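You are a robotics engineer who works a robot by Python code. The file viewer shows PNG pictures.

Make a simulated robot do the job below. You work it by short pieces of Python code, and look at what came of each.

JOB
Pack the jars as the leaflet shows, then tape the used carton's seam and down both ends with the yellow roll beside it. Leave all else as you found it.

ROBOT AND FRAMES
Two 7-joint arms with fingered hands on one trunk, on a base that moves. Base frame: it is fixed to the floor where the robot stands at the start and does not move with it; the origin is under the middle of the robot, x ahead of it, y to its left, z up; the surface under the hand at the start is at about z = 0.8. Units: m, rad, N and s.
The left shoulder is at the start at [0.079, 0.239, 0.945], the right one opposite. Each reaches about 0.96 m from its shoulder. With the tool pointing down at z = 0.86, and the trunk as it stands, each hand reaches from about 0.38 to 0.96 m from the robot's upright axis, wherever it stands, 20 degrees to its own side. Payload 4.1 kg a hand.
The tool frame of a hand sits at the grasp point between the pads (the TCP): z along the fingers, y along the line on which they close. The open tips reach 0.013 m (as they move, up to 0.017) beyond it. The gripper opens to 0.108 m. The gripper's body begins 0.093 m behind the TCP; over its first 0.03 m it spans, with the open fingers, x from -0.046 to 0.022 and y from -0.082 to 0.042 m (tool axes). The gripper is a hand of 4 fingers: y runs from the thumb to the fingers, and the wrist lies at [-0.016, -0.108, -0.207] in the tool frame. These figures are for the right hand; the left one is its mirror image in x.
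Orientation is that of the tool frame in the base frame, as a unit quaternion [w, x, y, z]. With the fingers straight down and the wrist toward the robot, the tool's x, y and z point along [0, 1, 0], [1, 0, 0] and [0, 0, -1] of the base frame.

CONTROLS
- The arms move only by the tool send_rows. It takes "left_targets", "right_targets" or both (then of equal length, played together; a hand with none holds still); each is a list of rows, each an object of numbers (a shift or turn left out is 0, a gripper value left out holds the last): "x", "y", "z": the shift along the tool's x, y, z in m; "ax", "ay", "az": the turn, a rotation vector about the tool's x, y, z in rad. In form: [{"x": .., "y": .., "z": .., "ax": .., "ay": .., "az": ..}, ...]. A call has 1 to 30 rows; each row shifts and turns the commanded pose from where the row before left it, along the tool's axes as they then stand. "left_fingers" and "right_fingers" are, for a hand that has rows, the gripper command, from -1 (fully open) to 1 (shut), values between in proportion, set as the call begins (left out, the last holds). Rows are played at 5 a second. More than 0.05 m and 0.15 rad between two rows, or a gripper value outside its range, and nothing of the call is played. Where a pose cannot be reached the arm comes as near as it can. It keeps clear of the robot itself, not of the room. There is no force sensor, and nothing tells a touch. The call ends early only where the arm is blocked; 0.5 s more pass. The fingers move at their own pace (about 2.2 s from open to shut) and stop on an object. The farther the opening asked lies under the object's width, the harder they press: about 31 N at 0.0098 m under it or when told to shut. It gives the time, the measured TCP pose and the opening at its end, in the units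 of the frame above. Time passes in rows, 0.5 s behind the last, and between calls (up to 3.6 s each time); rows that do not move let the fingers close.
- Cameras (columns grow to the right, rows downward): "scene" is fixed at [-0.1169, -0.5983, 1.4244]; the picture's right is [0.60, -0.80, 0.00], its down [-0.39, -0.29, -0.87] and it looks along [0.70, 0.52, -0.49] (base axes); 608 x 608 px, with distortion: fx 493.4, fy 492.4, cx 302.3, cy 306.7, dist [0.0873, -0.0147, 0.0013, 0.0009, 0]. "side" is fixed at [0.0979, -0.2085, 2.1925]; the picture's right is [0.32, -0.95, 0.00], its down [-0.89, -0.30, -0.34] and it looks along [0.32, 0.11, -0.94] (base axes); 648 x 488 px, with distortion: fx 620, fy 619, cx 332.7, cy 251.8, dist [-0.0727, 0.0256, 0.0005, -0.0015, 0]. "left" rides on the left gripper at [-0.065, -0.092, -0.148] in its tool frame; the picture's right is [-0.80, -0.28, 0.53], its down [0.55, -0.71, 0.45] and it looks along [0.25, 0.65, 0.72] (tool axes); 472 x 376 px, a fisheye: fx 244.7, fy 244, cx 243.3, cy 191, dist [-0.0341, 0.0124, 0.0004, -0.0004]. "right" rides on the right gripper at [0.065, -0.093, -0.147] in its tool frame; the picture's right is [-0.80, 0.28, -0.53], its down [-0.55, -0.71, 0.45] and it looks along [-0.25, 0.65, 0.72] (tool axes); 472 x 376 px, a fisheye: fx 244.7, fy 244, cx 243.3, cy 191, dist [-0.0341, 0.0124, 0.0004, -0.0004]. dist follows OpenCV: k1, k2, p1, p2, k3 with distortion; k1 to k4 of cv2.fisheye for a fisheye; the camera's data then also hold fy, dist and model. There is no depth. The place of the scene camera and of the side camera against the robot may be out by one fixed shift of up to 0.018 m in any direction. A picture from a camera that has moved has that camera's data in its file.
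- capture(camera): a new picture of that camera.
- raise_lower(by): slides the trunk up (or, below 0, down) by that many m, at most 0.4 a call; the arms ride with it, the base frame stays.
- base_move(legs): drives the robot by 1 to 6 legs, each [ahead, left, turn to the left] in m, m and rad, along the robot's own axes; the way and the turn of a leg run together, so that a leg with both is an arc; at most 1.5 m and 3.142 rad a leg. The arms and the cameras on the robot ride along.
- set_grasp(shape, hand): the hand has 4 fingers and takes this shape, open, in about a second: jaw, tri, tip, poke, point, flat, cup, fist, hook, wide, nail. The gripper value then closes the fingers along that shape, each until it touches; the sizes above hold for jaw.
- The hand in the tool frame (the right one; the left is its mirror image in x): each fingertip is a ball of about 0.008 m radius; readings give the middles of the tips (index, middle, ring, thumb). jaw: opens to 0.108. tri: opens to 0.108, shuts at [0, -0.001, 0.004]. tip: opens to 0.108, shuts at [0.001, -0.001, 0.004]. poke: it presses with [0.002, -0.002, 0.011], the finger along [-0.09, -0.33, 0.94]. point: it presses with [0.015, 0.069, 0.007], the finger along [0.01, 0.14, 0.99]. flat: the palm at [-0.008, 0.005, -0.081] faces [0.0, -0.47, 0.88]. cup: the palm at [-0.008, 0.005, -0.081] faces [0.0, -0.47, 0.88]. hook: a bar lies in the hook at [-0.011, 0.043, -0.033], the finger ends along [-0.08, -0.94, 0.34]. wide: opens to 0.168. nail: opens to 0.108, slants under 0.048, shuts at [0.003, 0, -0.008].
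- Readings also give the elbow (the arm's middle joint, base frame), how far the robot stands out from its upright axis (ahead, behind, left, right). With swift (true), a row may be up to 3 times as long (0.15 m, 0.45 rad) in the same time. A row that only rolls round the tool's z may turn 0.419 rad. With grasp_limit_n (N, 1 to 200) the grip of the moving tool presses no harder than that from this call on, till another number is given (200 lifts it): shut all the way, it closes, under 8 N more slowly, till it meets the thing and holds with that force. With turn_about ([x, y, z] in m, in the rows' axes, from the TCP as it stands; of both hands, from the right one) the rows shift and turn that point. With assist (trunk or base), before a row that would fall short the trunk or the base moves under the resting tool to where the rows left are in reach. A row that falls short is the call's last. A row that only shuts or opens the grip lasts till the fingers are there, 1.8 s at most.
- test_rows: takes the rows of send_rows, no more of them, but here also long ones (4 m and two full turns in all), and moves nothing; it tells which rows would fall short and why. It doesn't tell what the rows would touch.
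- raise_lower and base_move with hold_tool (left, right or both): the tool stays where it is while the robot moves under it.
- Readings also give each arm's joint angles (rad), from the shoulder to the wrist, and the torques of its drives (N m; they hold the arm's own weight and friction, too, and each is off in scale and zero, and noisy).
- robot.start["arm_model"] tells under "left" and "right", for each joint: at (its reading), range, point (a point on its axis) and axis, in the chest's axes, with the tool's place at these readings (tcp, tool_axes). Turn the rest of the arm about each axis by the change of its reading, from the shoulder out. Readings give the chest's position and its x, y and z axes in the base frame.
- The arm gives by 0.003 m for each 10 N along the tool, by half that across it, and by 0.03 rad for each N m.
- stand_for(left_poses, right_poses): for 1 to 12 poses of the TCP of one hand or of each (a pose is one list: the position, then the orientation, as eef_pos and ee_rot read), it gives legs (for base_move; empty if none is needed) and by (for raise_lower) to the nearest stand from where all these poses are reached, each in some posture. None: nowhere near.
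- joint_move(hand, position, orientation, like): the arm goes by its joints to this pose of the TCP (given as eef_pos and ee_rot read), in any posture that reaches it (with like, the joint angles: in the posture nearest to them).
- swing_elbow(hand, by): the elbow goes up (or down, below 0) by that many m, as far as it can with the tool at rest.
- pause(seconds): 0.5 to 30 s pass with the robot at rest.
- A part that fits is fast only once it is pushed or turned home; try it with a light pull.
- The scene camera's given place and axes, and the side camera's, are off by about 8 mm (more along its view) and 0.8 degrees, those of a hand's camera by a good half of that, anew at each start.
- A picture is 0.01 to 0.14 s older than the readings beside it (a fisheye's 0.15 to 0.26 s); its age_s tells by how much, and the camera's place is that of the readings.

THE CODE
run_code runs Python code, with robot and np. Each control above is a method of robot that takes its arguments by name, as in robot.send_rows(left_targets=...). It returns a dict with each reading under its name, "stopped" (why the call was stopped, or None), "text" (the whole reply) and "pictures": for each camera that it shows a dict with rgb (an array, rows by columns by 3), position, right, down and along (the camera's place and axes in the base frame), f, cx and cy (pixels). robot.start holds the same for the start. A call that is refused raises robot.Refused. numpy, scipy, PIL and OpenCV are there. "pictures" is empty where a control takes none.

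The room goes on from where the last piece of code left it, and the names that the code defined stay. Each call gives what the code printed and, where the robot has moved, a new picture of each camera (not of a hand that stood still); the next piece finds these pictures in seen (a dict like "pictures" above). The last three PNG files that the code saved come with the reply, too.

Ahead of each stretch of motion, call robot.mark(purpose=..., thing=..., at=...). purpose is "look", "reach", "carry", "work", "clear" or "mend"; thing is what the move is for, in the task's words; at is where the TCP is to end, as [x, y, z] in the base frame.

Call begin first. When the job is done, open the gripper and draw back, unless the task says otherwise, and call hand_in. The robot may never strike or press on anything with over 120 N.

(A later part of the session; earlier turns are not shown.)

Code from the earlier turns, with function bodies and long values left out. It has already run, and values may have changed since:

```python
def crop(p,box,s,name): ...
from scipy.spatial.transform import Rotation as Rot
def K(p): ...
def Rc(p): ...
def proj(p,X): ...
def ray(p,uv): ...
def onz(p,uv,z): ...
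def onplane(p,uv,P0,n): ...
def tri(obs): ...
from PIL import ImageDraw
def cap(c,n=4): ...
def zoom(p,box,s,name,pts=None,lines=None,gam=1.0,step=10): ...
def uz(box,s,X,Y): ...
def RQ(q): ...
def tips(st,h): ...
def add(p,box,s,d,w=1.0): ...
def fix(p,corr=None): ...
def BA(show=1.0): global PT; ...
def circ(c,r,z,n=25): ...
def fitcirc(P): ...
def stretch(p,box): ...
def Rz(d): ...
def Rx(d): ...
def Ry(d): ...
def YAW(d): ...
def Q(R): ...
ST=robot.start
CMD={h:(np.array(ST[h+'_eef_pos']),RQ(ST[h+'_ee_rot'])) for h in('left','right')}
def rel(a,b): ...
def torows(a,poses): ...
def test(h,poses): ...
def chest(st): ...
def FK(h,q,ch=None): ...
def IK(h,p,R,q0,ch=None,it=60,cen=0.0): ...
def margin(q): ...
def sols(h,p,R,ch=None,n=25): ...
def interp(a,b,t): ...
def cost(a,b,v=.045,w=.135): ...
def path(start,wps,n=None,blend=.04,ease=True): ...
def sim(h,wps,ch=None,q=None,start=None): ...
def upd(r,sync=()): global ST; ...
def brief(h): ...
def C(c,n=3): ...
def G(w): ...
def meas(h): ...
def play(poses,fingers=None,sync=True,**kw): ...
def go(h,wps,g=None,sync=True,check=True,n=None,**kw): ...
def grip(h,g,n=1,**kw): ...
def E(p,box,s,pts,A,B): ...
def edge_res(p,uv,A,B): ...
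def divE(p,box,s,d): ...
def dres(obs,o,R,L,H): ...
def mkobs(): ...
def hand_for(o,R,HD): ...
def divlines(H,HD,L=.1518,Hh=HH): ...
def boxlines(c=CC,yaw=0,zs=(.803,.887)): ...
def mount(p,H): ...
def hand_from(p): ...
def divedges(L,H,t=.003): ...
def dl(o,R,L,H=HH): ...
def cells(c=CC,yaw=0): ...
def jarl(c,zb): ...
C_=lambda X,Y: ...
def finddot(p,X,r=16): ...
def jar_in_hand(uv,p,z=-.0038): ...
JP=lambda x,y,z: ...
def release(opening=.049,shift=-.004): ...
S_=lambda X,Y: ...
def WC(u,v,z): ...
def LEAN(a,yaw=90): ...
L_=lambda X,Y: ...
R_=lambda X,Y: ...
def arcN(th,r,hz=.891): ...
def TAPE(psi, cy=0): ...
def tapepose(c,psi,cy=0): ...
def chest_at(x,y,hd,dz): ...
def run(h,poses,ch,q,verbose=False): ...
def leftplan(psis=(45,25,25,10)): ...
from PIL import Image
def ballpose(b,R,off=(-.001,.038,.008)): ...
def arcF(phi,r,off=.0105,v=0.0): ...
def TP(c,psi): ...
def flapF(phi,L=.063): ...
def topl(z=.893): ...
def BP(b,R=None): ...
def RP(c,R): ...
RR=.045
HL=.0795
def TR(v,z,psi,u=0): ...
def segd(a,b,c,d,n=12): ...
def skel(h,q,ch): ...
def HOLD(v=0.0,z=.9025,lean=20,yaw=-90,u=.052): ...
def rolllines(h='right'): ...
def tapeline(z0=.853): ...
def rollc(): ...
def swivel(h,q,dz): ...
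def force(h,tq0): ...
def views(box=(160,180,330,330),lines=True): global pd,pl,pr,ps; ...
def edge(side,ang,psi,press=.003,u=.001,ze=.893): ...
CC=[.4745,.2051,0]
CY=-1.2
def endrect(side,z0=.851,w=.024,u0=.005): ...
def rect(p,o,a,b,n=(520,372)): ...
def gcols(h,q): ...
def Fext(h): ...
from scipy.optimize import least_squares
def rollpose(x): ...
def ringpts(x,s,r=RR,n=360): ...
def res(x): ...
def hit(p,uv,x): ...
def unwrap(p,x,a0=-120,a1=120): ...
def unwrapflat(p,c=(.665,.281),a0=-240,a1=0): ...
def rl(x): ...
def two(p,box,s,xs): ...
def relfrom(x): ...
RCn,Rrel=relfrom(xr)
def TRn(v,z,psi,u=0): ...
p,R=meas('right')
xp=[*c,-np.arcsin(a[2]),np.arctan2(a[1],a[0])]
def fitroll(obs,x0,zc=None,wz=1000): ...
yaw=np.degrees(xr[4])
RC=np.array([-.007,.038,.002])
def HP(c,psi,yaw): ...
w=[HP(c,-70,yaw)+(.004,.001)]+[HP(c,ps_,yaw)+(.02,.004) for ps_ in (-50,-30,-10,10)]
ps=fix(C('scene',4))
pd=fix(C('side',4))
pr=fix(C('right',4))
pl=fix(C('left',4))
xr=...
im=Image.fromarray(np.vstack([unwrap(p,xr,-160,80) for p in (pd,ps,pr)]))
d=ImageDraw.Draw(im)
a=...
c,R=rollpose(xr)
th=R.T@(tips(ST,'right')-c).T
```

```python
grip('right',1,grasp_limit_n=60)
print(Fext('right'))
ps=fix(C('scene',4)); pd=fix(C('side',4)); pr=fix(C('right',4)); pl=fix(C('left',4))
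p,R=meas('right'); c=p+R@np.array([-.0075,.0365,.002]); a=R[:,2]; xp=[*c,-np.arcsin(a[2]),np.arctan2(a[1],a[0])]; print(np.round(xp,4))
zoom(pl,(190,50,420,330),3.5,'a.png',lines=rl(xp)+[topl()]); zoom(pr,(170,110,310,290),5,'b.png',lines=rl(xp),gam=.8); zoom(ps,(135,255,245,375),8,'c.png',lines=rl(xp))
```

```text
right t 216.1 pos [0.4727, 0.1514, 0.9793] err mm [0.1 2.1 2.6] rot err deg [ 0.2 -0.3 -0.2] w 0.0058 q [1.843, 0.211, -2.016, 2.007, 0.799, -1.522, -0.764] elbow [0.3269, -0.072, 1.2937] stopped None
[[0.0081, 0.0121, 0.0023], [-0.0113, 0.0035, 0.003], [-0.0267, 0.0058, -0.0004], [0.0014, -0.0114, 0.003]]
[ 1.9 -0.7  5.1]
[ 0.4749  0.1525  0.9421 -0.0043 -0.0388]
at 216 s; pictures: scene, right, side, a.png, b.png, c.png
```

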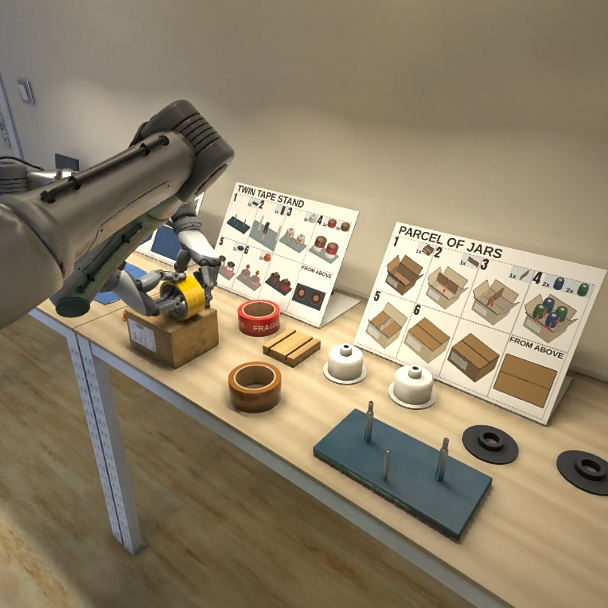

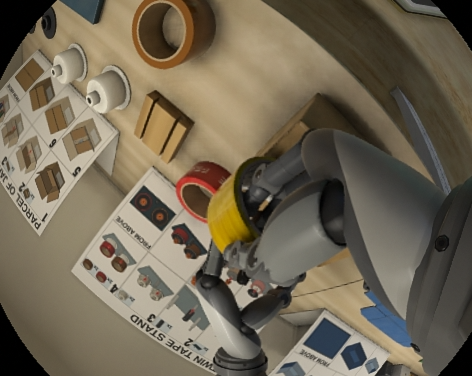

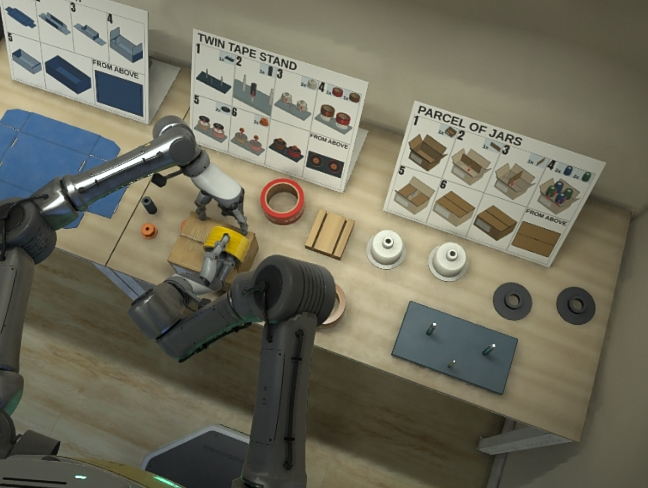

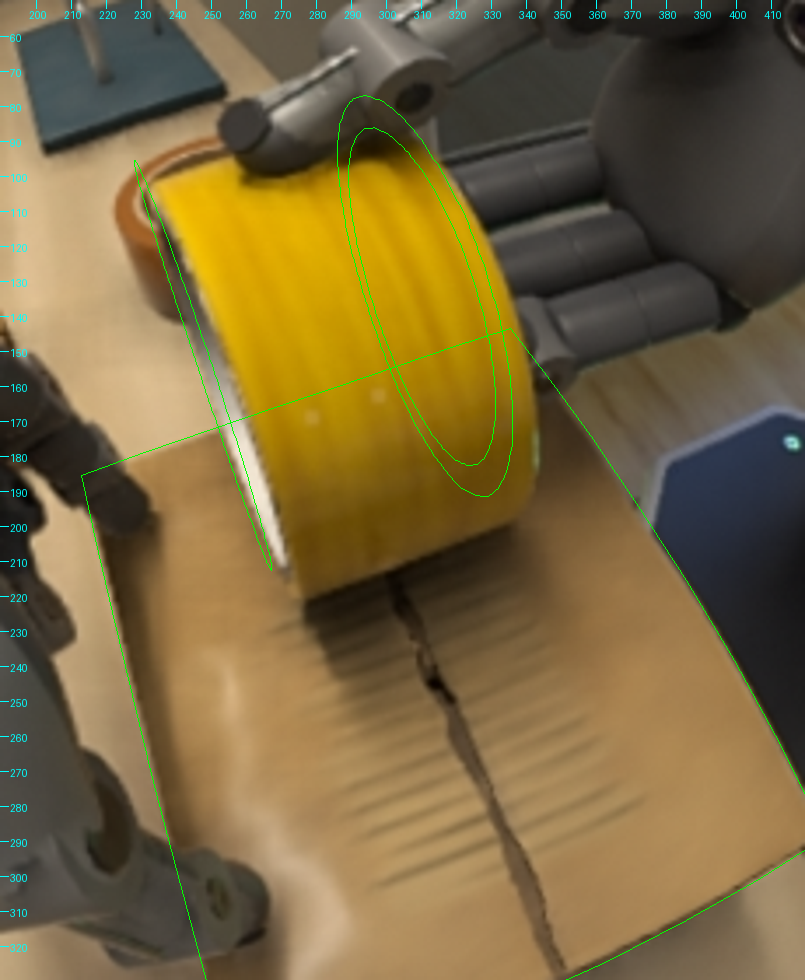

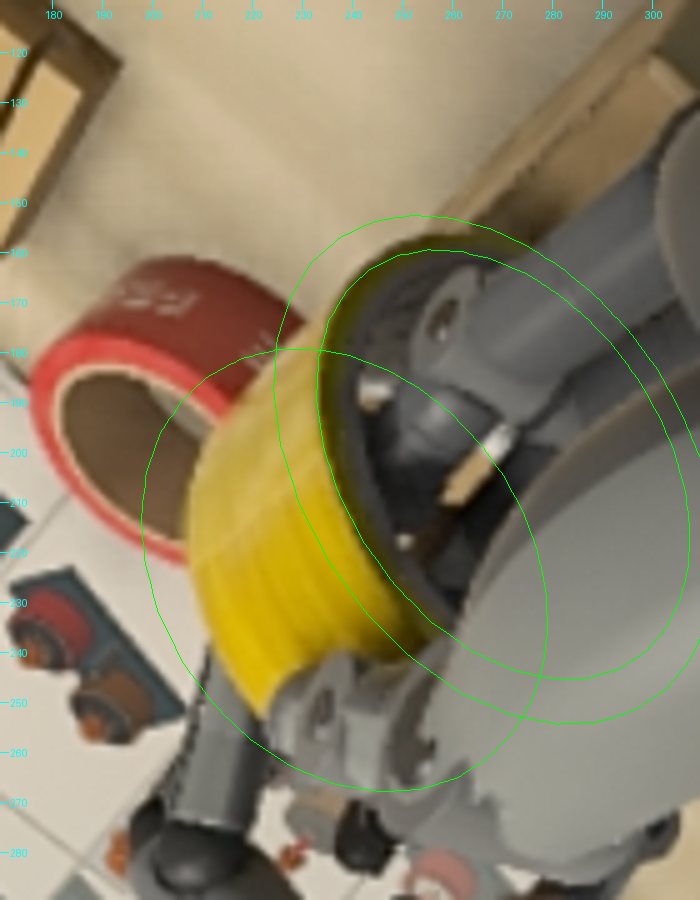

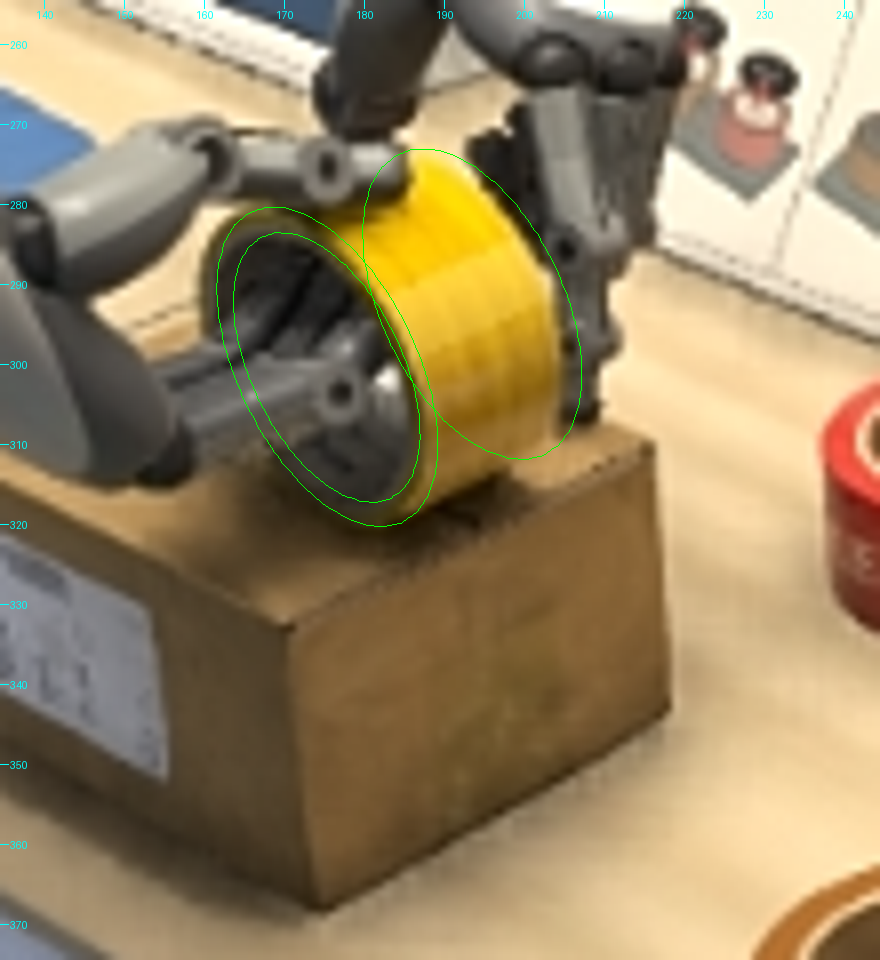

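```python
xr=fitroll([(pr,[(262,156.5),(248,159),(238,167),(233,180),(233.5,197),(238,212),(245,226),(253,236)],-.024,1),(pr,[(207,212),(209,230),(215,244),(222,253)],.024,1),
  (pl,[(312,94),(325,112),(335,136),(341,158),(343,180)],-.024,.5),(pl,[(232,103),(246,130),(257,162),(266,192),(273,215)],.024,.5),
  (ps,[(159.5,291),(161.5,283),(167,280),(178,286),(185,297),(187.5,308),(184,317.5),(174,317.5),(162,304)],-.024,1.)],xp)
im=Image.fromarray(np.vstack([unwrap(p,xr,-160,80) for p in (pd,ps,pr)])); d=ImageDraw.Draw(im)
for a in range(-160,81,20): d.text(((a+160)*4,0),str(a),fill=(0,255,255))
im.save('a.png')
RCn,Rrel=relfrom(xr); print(RCn,np.degrees(Rot.from_matrix(Rrel).as_rotvec()))
c,R=rollpose(xr); th=R.T@(tips(ST,'right')-c).T; print('tips angle',np.degrees(np.arctan2(th[1],th[2])).round(1),np.hypot(th[1],th[2]).round(4),th[0].round(4))
qr=np.array(ST['right_joint angles']); ql=np.array(ST['left_joint angles'])
tp=[TRn(0,.96,5),TRn(HL+.03,.955,0),TRn(HL+RR+.012,.9,-8),TRn(HL+RR,.856,-10),TRn(HL+RR,.856,10),TRn(HL+RR,.9,-15),TRn(HL,.94,-25)]
o=run('right',tp,None,qr,True)
print(np.round([min(segd(*a,*b) for a in skel('right',x[2],None) for b in skel('left',ql,None)) for x in o],2))
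print(tips(ST,'left'),ST['left_fingertips'])
```

```text
[ 0.4744  0.1598  0.9389 -0.0013 -0.0077] [0.3 0.  0.5 0.4 0.1 0.3 0.2 0.1 0.3 0.6 0.4 0.6 0.3 0.1 0.4 0.3 0.2 0.6 0.9 0.3 0.3 0.  0.5 0.1 1.  0.9 0.6 0.  1.4 1.1 0. ]
[-0.0152  0.0383  0.0012] [ 0.1345 -1.7807  0.    ]
tips angle [-31.9   3.3  29.3  -8.7] [0.0351 0.0351 0.0345 0.0524] [ 0.0004  0.0017 -0.0012  0.0014]
right [0.473 0.193 1.   ] [ 1.85  0.17 -1.92  1.92  0.84 -1.51 -0.78] margin 0.51 err 0.000 elbow [ 0.32 -0.05  1.29]
right [0.475 0.299 0.993] [ 1.82 -0.05 -1.83  1.59  0.87 -1.47 -0.85] margin 0.35 err 0.000 elbow [0.3  0.02 1.25]
right [0.475 0.321 0.936] [ 1.68 -0.12 -1.87  1.47  0.71 -1.39 -0.75] margin 0.28 err 0.000 elbow [0.3  0.03 1.2 ]
right [0.475 0.308 0.891] [ 1.56 -0.12 -1.92  1.45  0.59 -1.38 -0.71] margin 0.28 err 0.000 elbow [0.3  0.01 1.16]
right [0.475 0.321 0.896] [ 1.61 -0.26 -1.92  1.25  0.82 -1.49 -1.04] margin 0.13 err 0.000 elbow [0.27 0.06 1.15]
right [0.475 0.305 0.933] [ 1.57 -0.04 -1.82  1.56  0.54 -1.42 -0.7 ] margin 0.26 err 0.000 elbow [ 0.31 -0.01  1.17]
right [0.474 0.255 0.968] [ 1.53  0.16 -1.76  1.8   0.39 -1.44 -0.58] margin 0.47 err 0.000 elbow [ 0.33 -0.08  1.18]
[0.16 0.13 0.16 0.2  0.18 0.17 0.15]
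[[0.5292 0.1458 0.9029]
 [0.5556 0.2001 0.9536]
 [0.5745 0.2032 0.9555]
 [0.5324 0.2462 0.9052]] [[0.0, 0.05, 0.005], [0.0097, -0.0041, -0.0515], [0.027, -0.0066, -0.0596], [0.0057, -0.0502, 0.002]]
at 216 s; pictures: a.png
```

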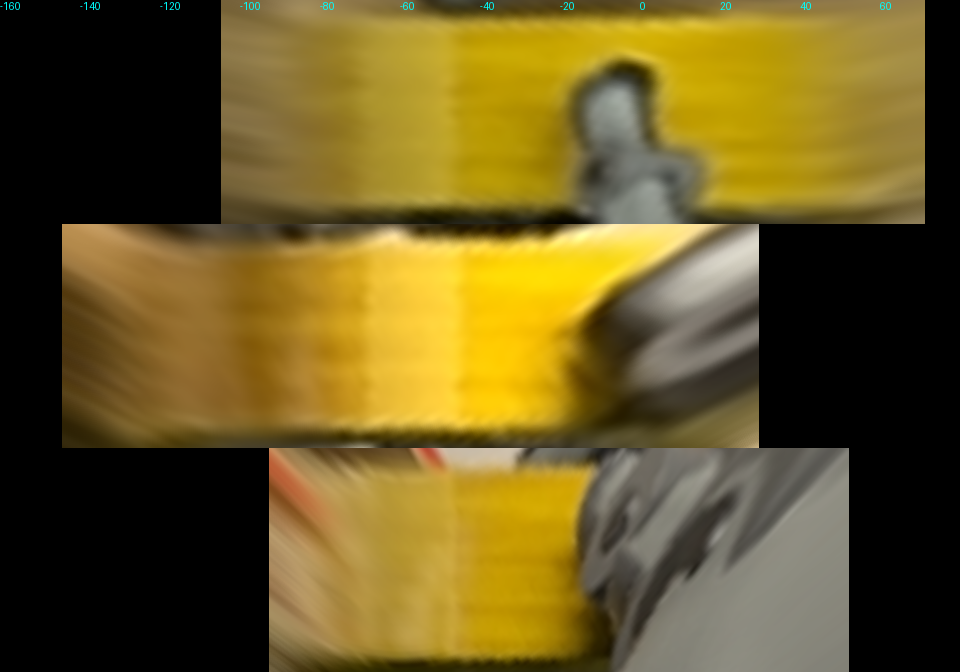

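```python
sR=meas('right'); sL=meas('left')
end=TRn(HL+RR+.008,.859,-19)
pR=path(sR,[TRn(-.03,.958,2)+(.02,.02),TRn(HL+.035,.958,-18)+(.03,.03),TRn(HL+RR+.012,.91,-19)+(.025,.02),end+(.015,)])
hp=HOLD(0,.9025,u=.051); RLh=hp[1]
pL=path(sL,[(hp[0]+[0,0,.007],RLh,.004)],n=2)+[(hp[0]+[0,0,.007],RLh)]*4+path((hp[0]+[0,0,.007],RLh),[(hp[0]-[0,0,.009],RLh,.004)])
print(len(pR),len(pL),hp[0],sL[0])
n=max(len(pR),len(pL)); pR+=[pR[-1]]*(n-len(pR)); pL+=[pL[-1]]*(n-len(pL))
t=robot.test_rows(right_targets=torows(sR,pR),left_targets=torows(sL,pL)); print(t['text'][:300])
if 'every row' in t['text']:
    robot.mark(purpose='carry',thing='yellow roll',at=end[0].tolist())
    play({'right':pR,'left':pL},{'left':G(.035)})
def status():
    global xp
    p,R=meas('right'); c=p+R@RCn; a=R@Rrel[:,2]; xp=[*c,-np.arcsin(a[2]),np.arctan2(a[1],a[0])]
    print('roll uvz',(Rz(-CY)@(c-np.array([CC[0],CC[1],0]))).round(4),'FR',Fext('right'),'FL',Fext('left'),ST['right_fingertips'])
def look(n=4):
    global ps,pd,pr,pl
    ps=fix(C('scene',n)); pd=fix(C('side',n)); pr=fix(C('right',n)); pl=fix(C('left',n))
status(); look(); print(tips(ST,'left'))
zoom(pl,(190,130,472,376),3.5,'a.png',lines=rl(xp)+[topl()]); zoom(pr,(140,110,310,290),5,'b.png',lines=rl(xp)+[topl()],gam=.8); zoom(pd,(135,185,275,305),7,'c.png',lines=rl(xp)+[topl()])
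```

```text
12 11 [0.5297 0.2039 0.9052] [0.5293 0.1958 0.9083]
every row is in reach
left fingertips at the last pose, as now bent (base frame): [[0.525, 0.154, 0.887], [0.555, 0.208, 0.936], [0.574, 0.211, 0.938], [0.533, 0.254, 0.886]]
right fingertips at the last pose, as now bent (base frame): [[0.476, 0.305, 0.873], [0.477, 0.321, 0.887], [0.475, 0.337, 0.
right t 219.7 pos [0.4732, 0.3099, 0.8876] err mm [-1.9 -0.9 -2.7] rot err deg [-0.2  0.1  0.2] w 0.0055 q [1.407, -0.063, -1.805, 1.471, 0.374, -1.396, -0.709] elbow [0.2984, -0.0199, 1.1075] stopped None
left t 219.7 pos [0.5291, 0.1985, 0.9077] err mm [-0.6 -5.4 11.5] rot err deg [-1.1  0.   0.3] w 0.0379 q [1.232, 0.688, -1.086, 1.162, 2.098, -1.395, -0.857] elbow [0.3087, 0.4539, 1.146] stopped None
roll uvz [-0.002   0.1315  0.8562] FR [ 1.3 -0.2  1.3] FL [ -1.  -11.9  30. ] [[0.0074, 0.0117, 0.0034], [-0.0086, 0.0038, 0.0032], [-0.0267, 0.0058, -0.0004], [0.0007, -0.0111, 0.0022]]
[[0.5274 0.1748 0.9041]
 [0.5559 0.203  0.9523]
 [0.575  0.2053 0.9543]
 [0.5297 0.2203 0.9063]]
at 220 s; pictures: scene, right, left, side, a.png, b.png, c.png
```

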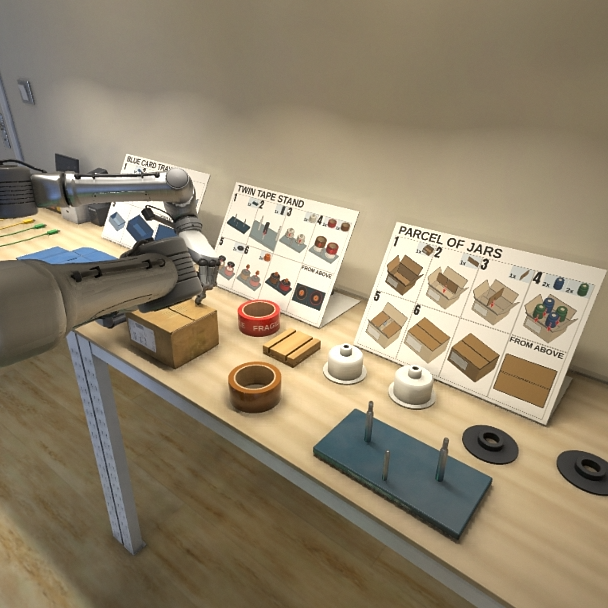

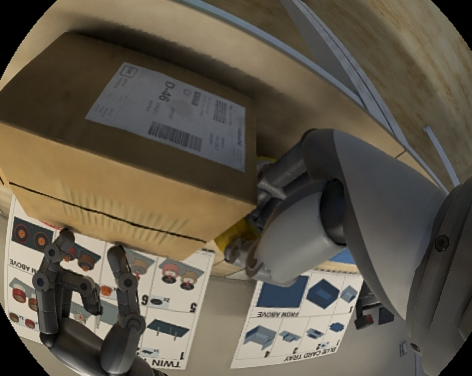

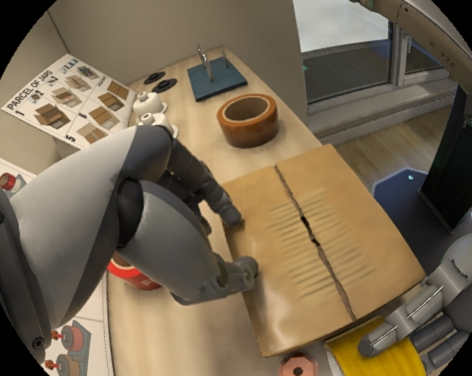

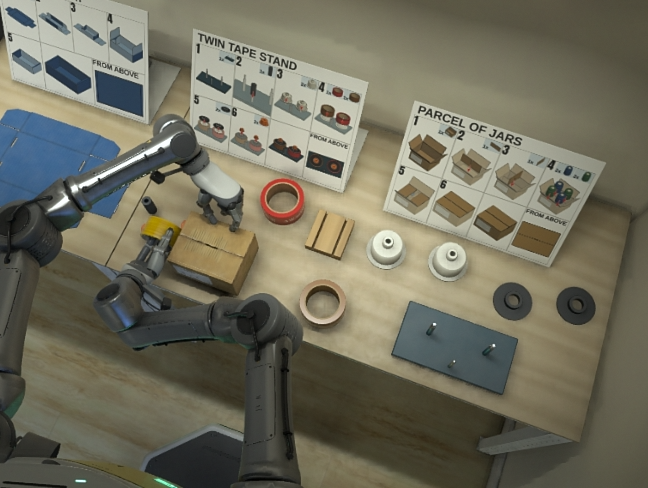

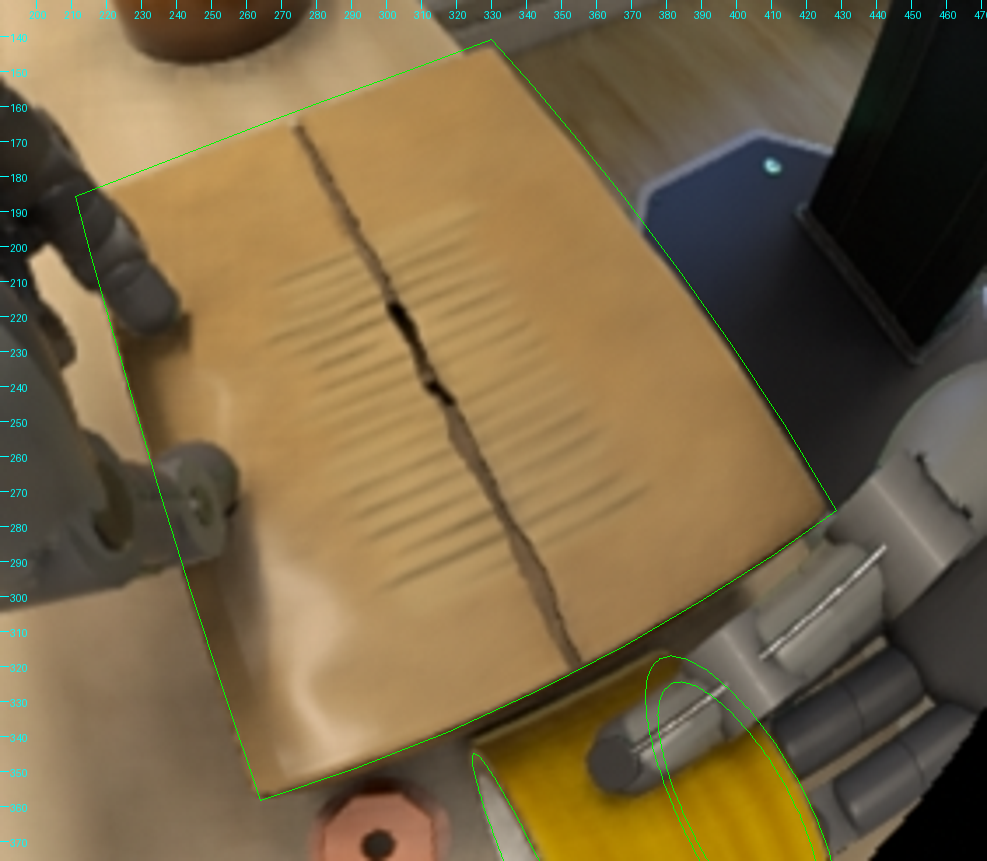

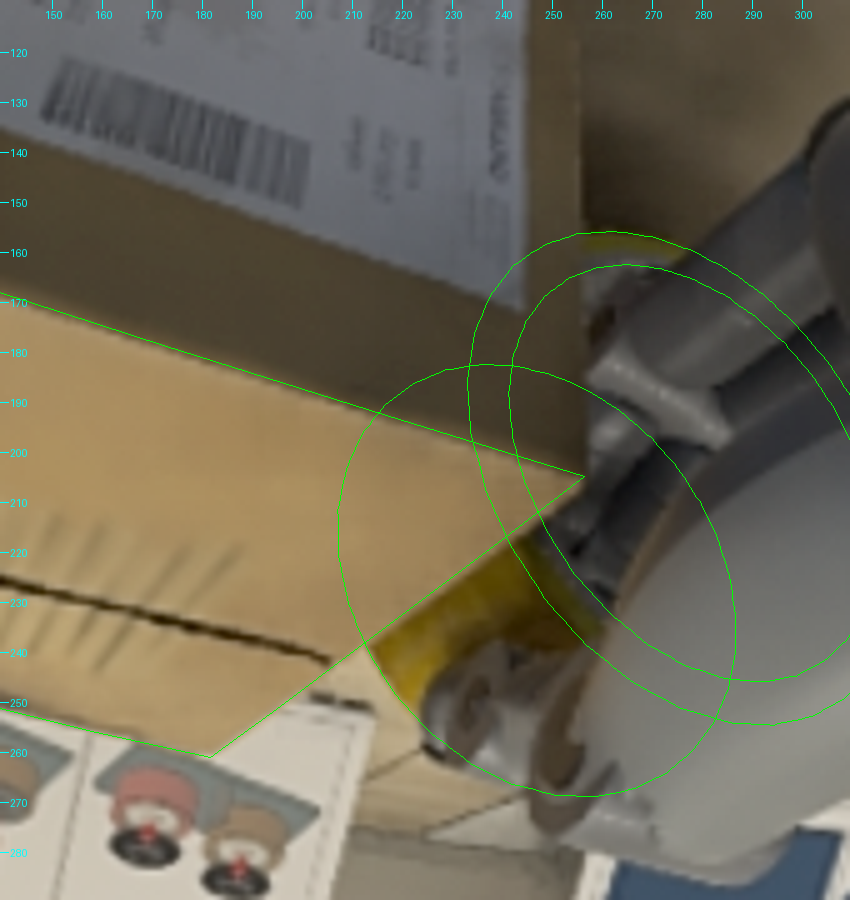

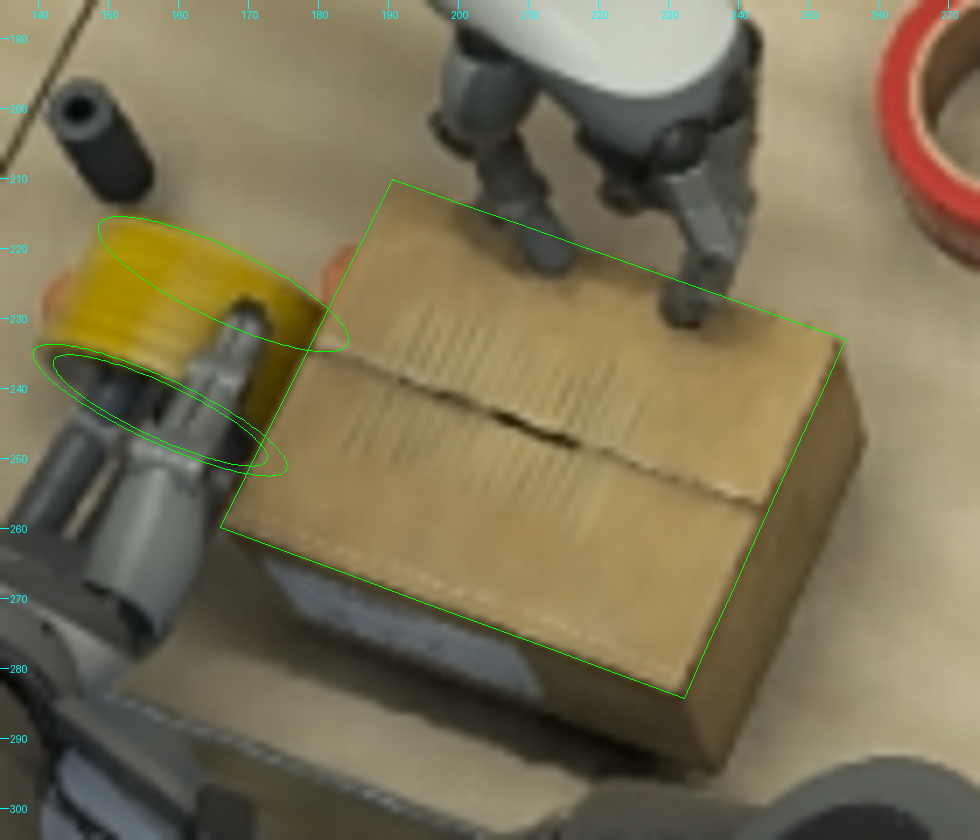

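```python
e=TRn(HL+RR-.005,.8605,-19,u=.002)
robot.mark(purpose='work',thing='tape on the left end',at=e[0].tolist())
pR=path(CMD['right'],[e+(.004,)]); pR+=[pR[-1]]*3
play({'right':pR},sync=False)
status(); look()
zoom(pl,(280,240,472,376),5,'a.png',gam=.75); zoom(pr,(170,130,310,290),5,'b.png',lines=rl(xp)+[topl()],gam=.8); zoom(pd,(135,185,275,305),7,'c.png',lines=rl(xp)+[topl()])
```

```text
right t 221.8 pos [0.473, 0.3026, 0.8892] err mm [-3.8  4.9 -2.6] rot err deg [0.7 0.1 0.4] w 0.0056 q [1.4, -0.031, -1.801, 1.51, 0.353, -1.396, -0.693] elbow [0.3039, -0.0325, 1.1067] stopped None
roll uvz [-0.0022  0.1247  0.8582] FR [ 2.9 16.1  0. ] FL [  0.1 -14.6  31.8] [[0.0091, 0.0129, 0.0038], [-0.0096, 0.0035, 0.0026], [-0.027, 0.0047, -0.0013], [0.0007, -0.0111, 0.0022]]
at 222 s; pictures: scene, right, side, a.png, b.png, c.png
```

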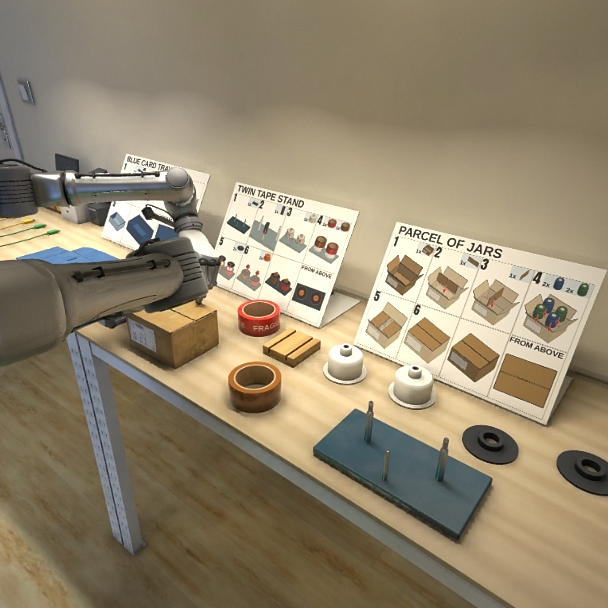

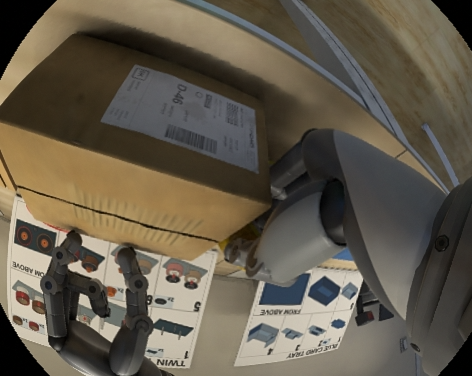

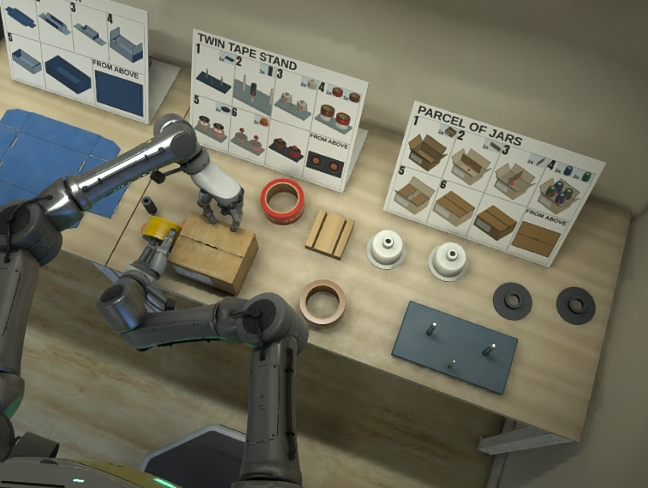

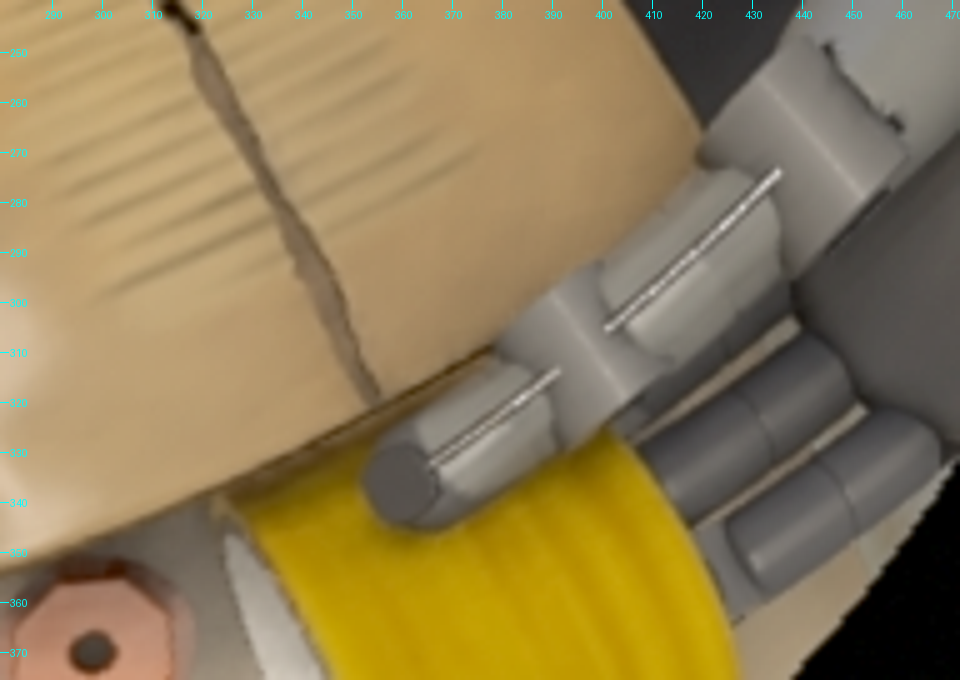

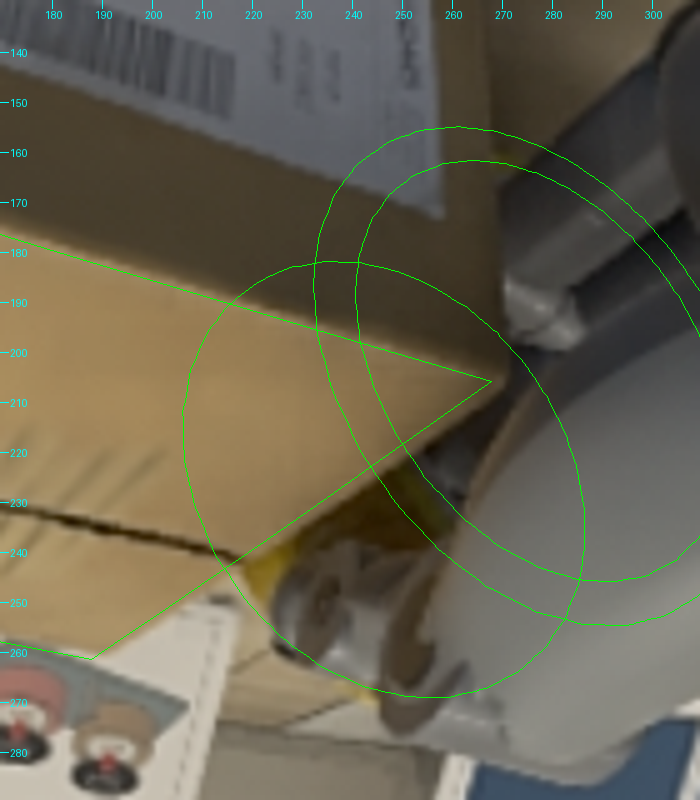

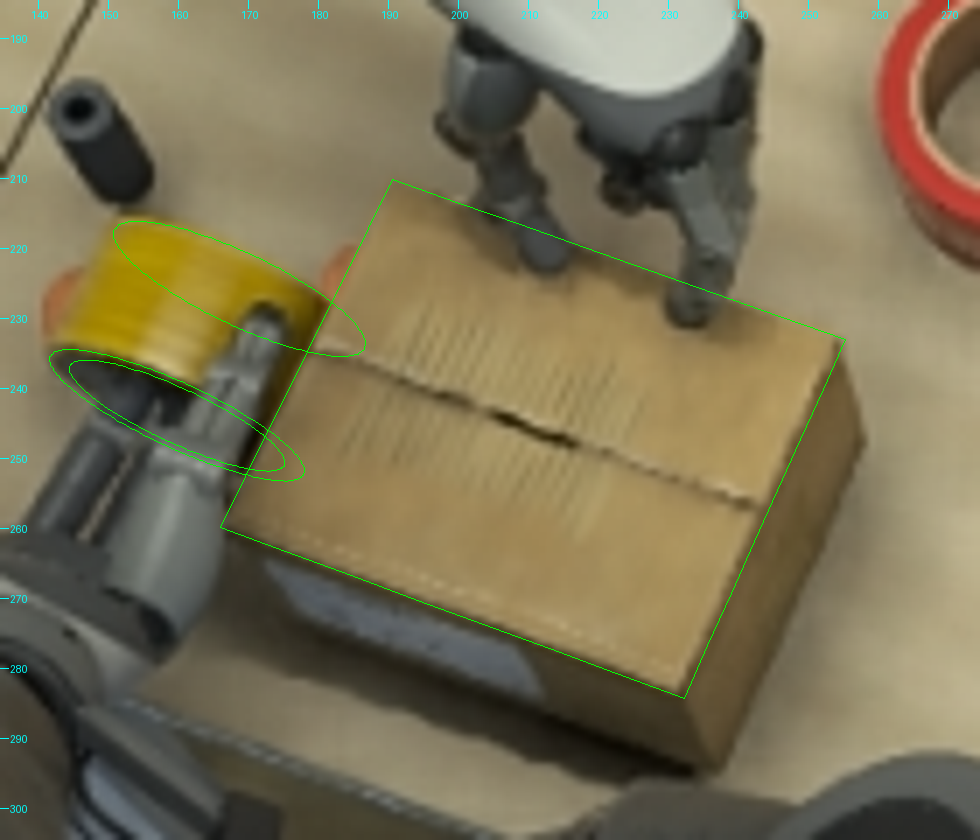

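```python
def edgen(side,ang,psi,press=.003,u=.002,ze=.8935):
    a=np.radians(ang); r=RR-press
    return TRn(side*(HL+r*np.cos(a)),ze+r*np.sin(a),psi,u=u)
w=[TRn(HL+RR-.003,.87,-19,u=.002)+(.006,.003),edgen(1,0,-19,.0025)+(.008,.003)]+[edgen(1,a,-19-a/15,.002)+(.008,.003) for a in (15,30,45,60)]
robot.mark(purpose='work',thing='tape up the left end',at=w[-1][0].tolist())
go('right',w,sync=False)
status(); look()
zoom(pl,(250,170,472,376),4.3,'a.png',gam=.8); zoom(pr,(150,110,310,290),5,'b.png',gam=.8); zoom(pd,(135,185,275,305),7,'c.png',lines=[topl()])
```

```text
right t 224.7 pos [0.4729, 0.2811, 0.9584] err mm [-3.5  4.  -1.7] rot err deg [ 0.6 -0.   0.3] w 0.0055 q [1.456, 0.091, -1.698, 1.712, 0.365, -1.473, -0.689] elbow [0.3221, -0.0668, 1.1409] stopped None
roll uvz [-0.0017  0.1052  0.9293] FR [ 1.6  9.2 -1. ] FL [ 0.4 -4.1 32.7] [[0.0091, 0.0124, 0.003], [-0.0091, 0.004, 0.0026], [-0.0271, 0.0052, -0.0007], [0.0005, -0.0115, 0.0021]]
at 225 s; pictures: scene, right, left, side, a.png, b.png, c.png
```

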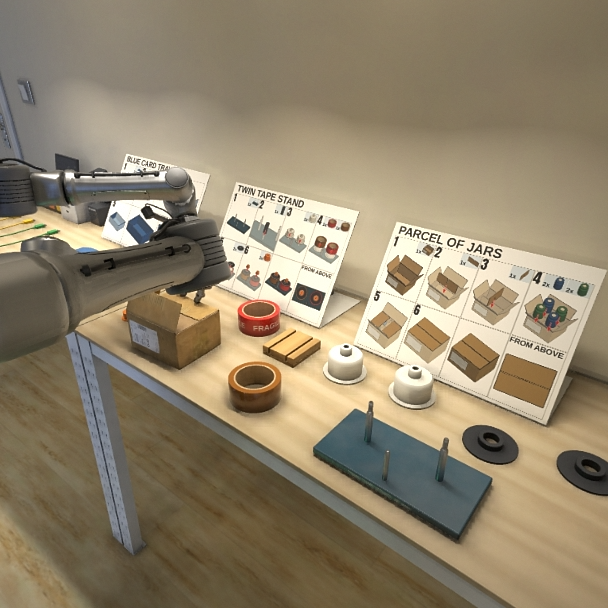

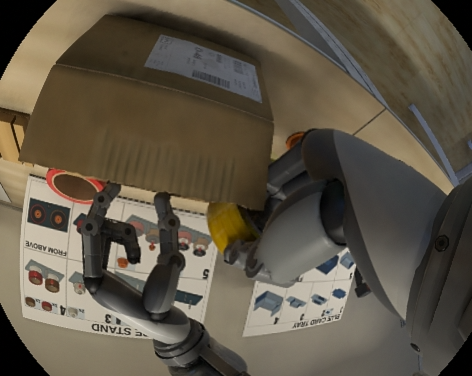

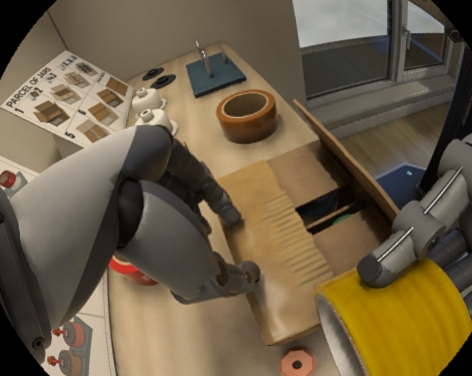

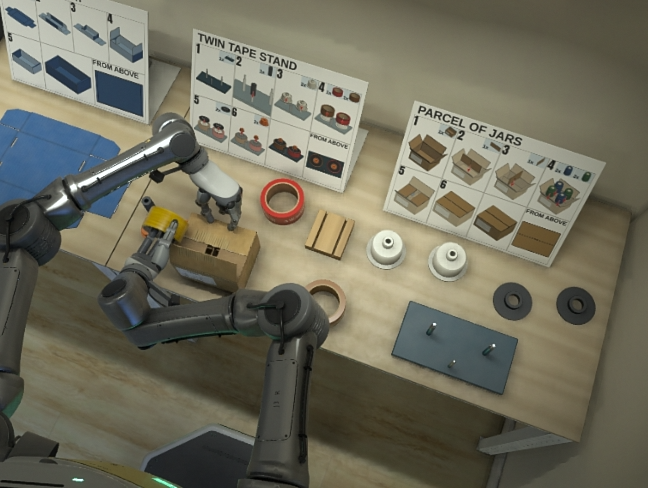

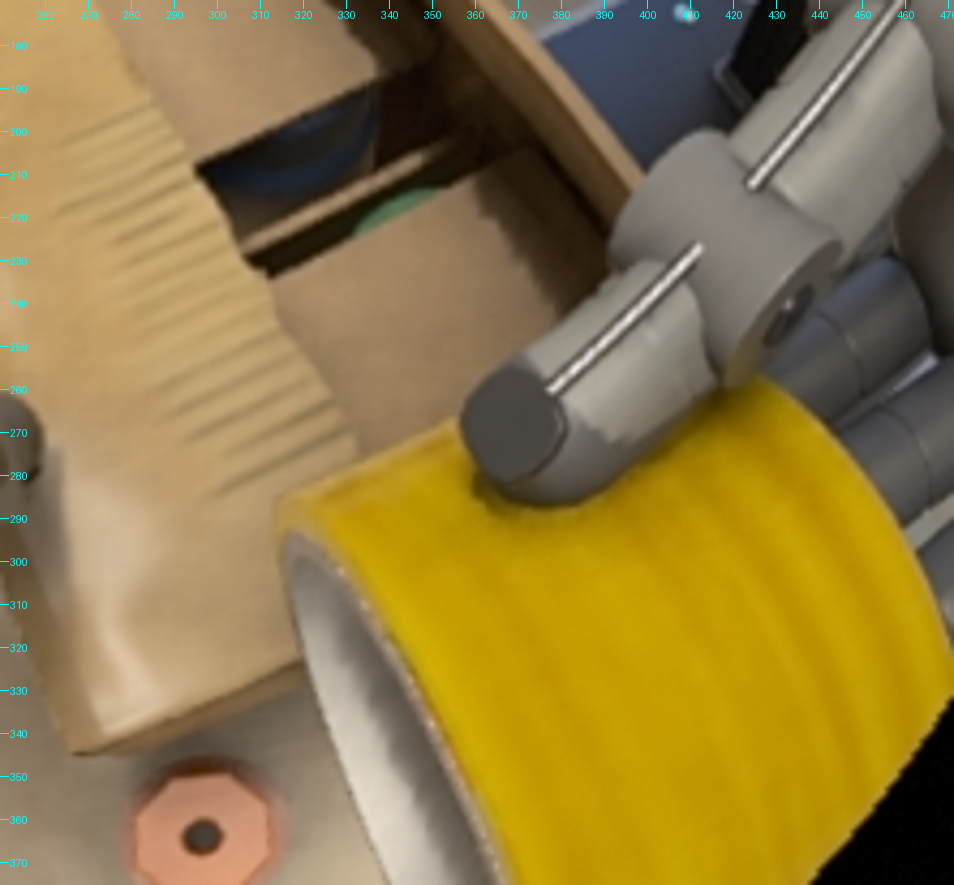

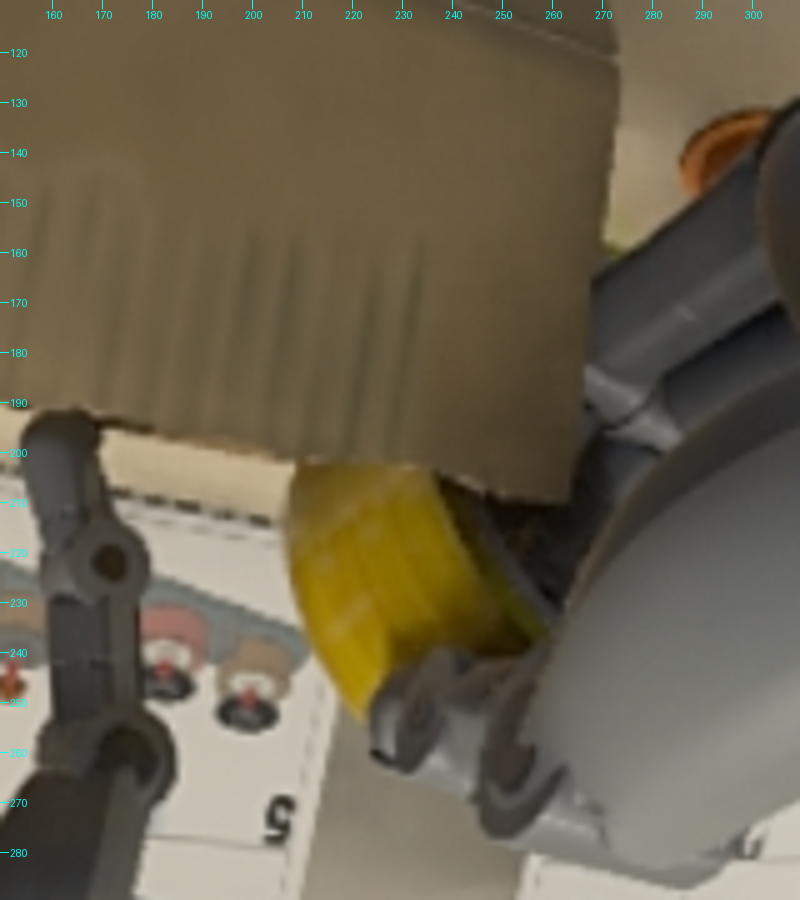

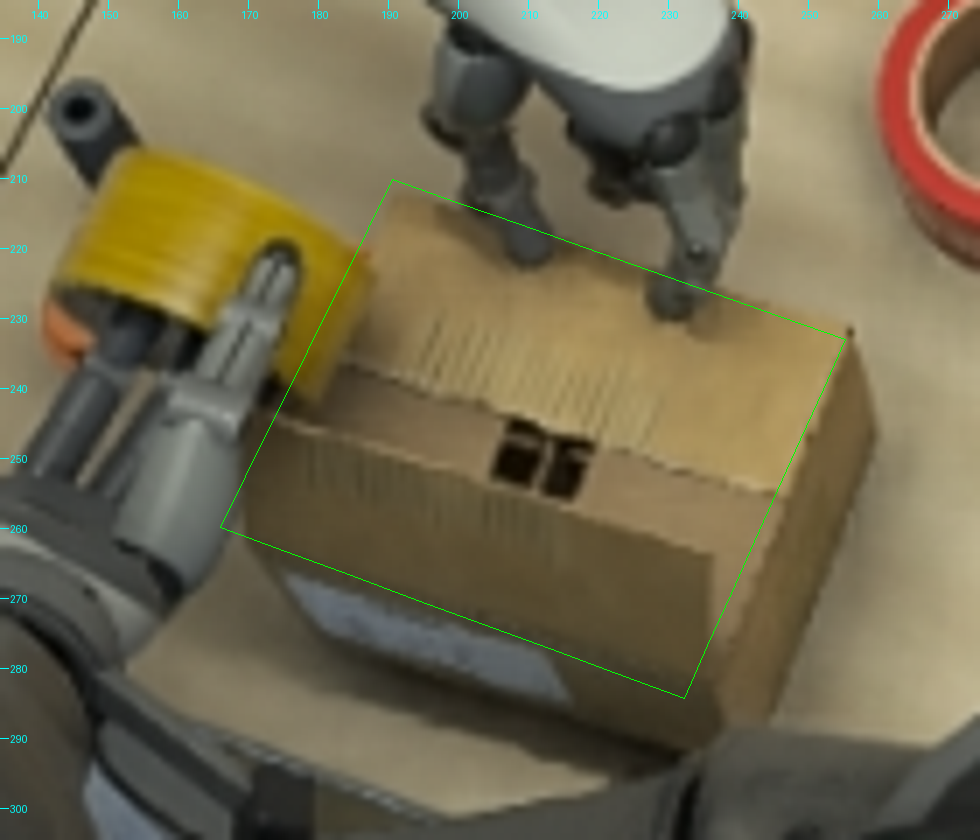

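```python
look(8)
im=Image.fromarray(np.vstack([unwrap(p,xp,-160,80) for p in (pd,pr,pl)])); d=ImageDraw.Draw(im)
for a in range(-160,81,20): d.text(((a+160)*4,0),str(a),fill=(0,255,255))
im.save('a.png')
for k,v in dict(FR=(256,231.5),FL=(191,212),SR=(245.5,255),NR=(235,283.5)).items(): print(k,onz(pd,v,.893).round(4))
print(onz(pd,(259.5,246),.801),onz(pd,(240.5,294),.801))
zoom(ps,(110,265,245,375),7,'b.png',gam=.8)
Image.fromarray(pr['rgb']).resize((944,752),Image.BICUBIC).save('c.png')
```

```text
FR [0.5412 0.1231 0.893 ]
FL [0.5369 0.2814 0.893 ]
SR [0.4811 0.1242 0.893 ]
NR [0.4119 0.1209 0.893 ]
[0.5406 0.1251 0.801 ] [0.4146 0.1228 0.801 ]
at 225 s; pictures: a.png, b.png, c.png
```

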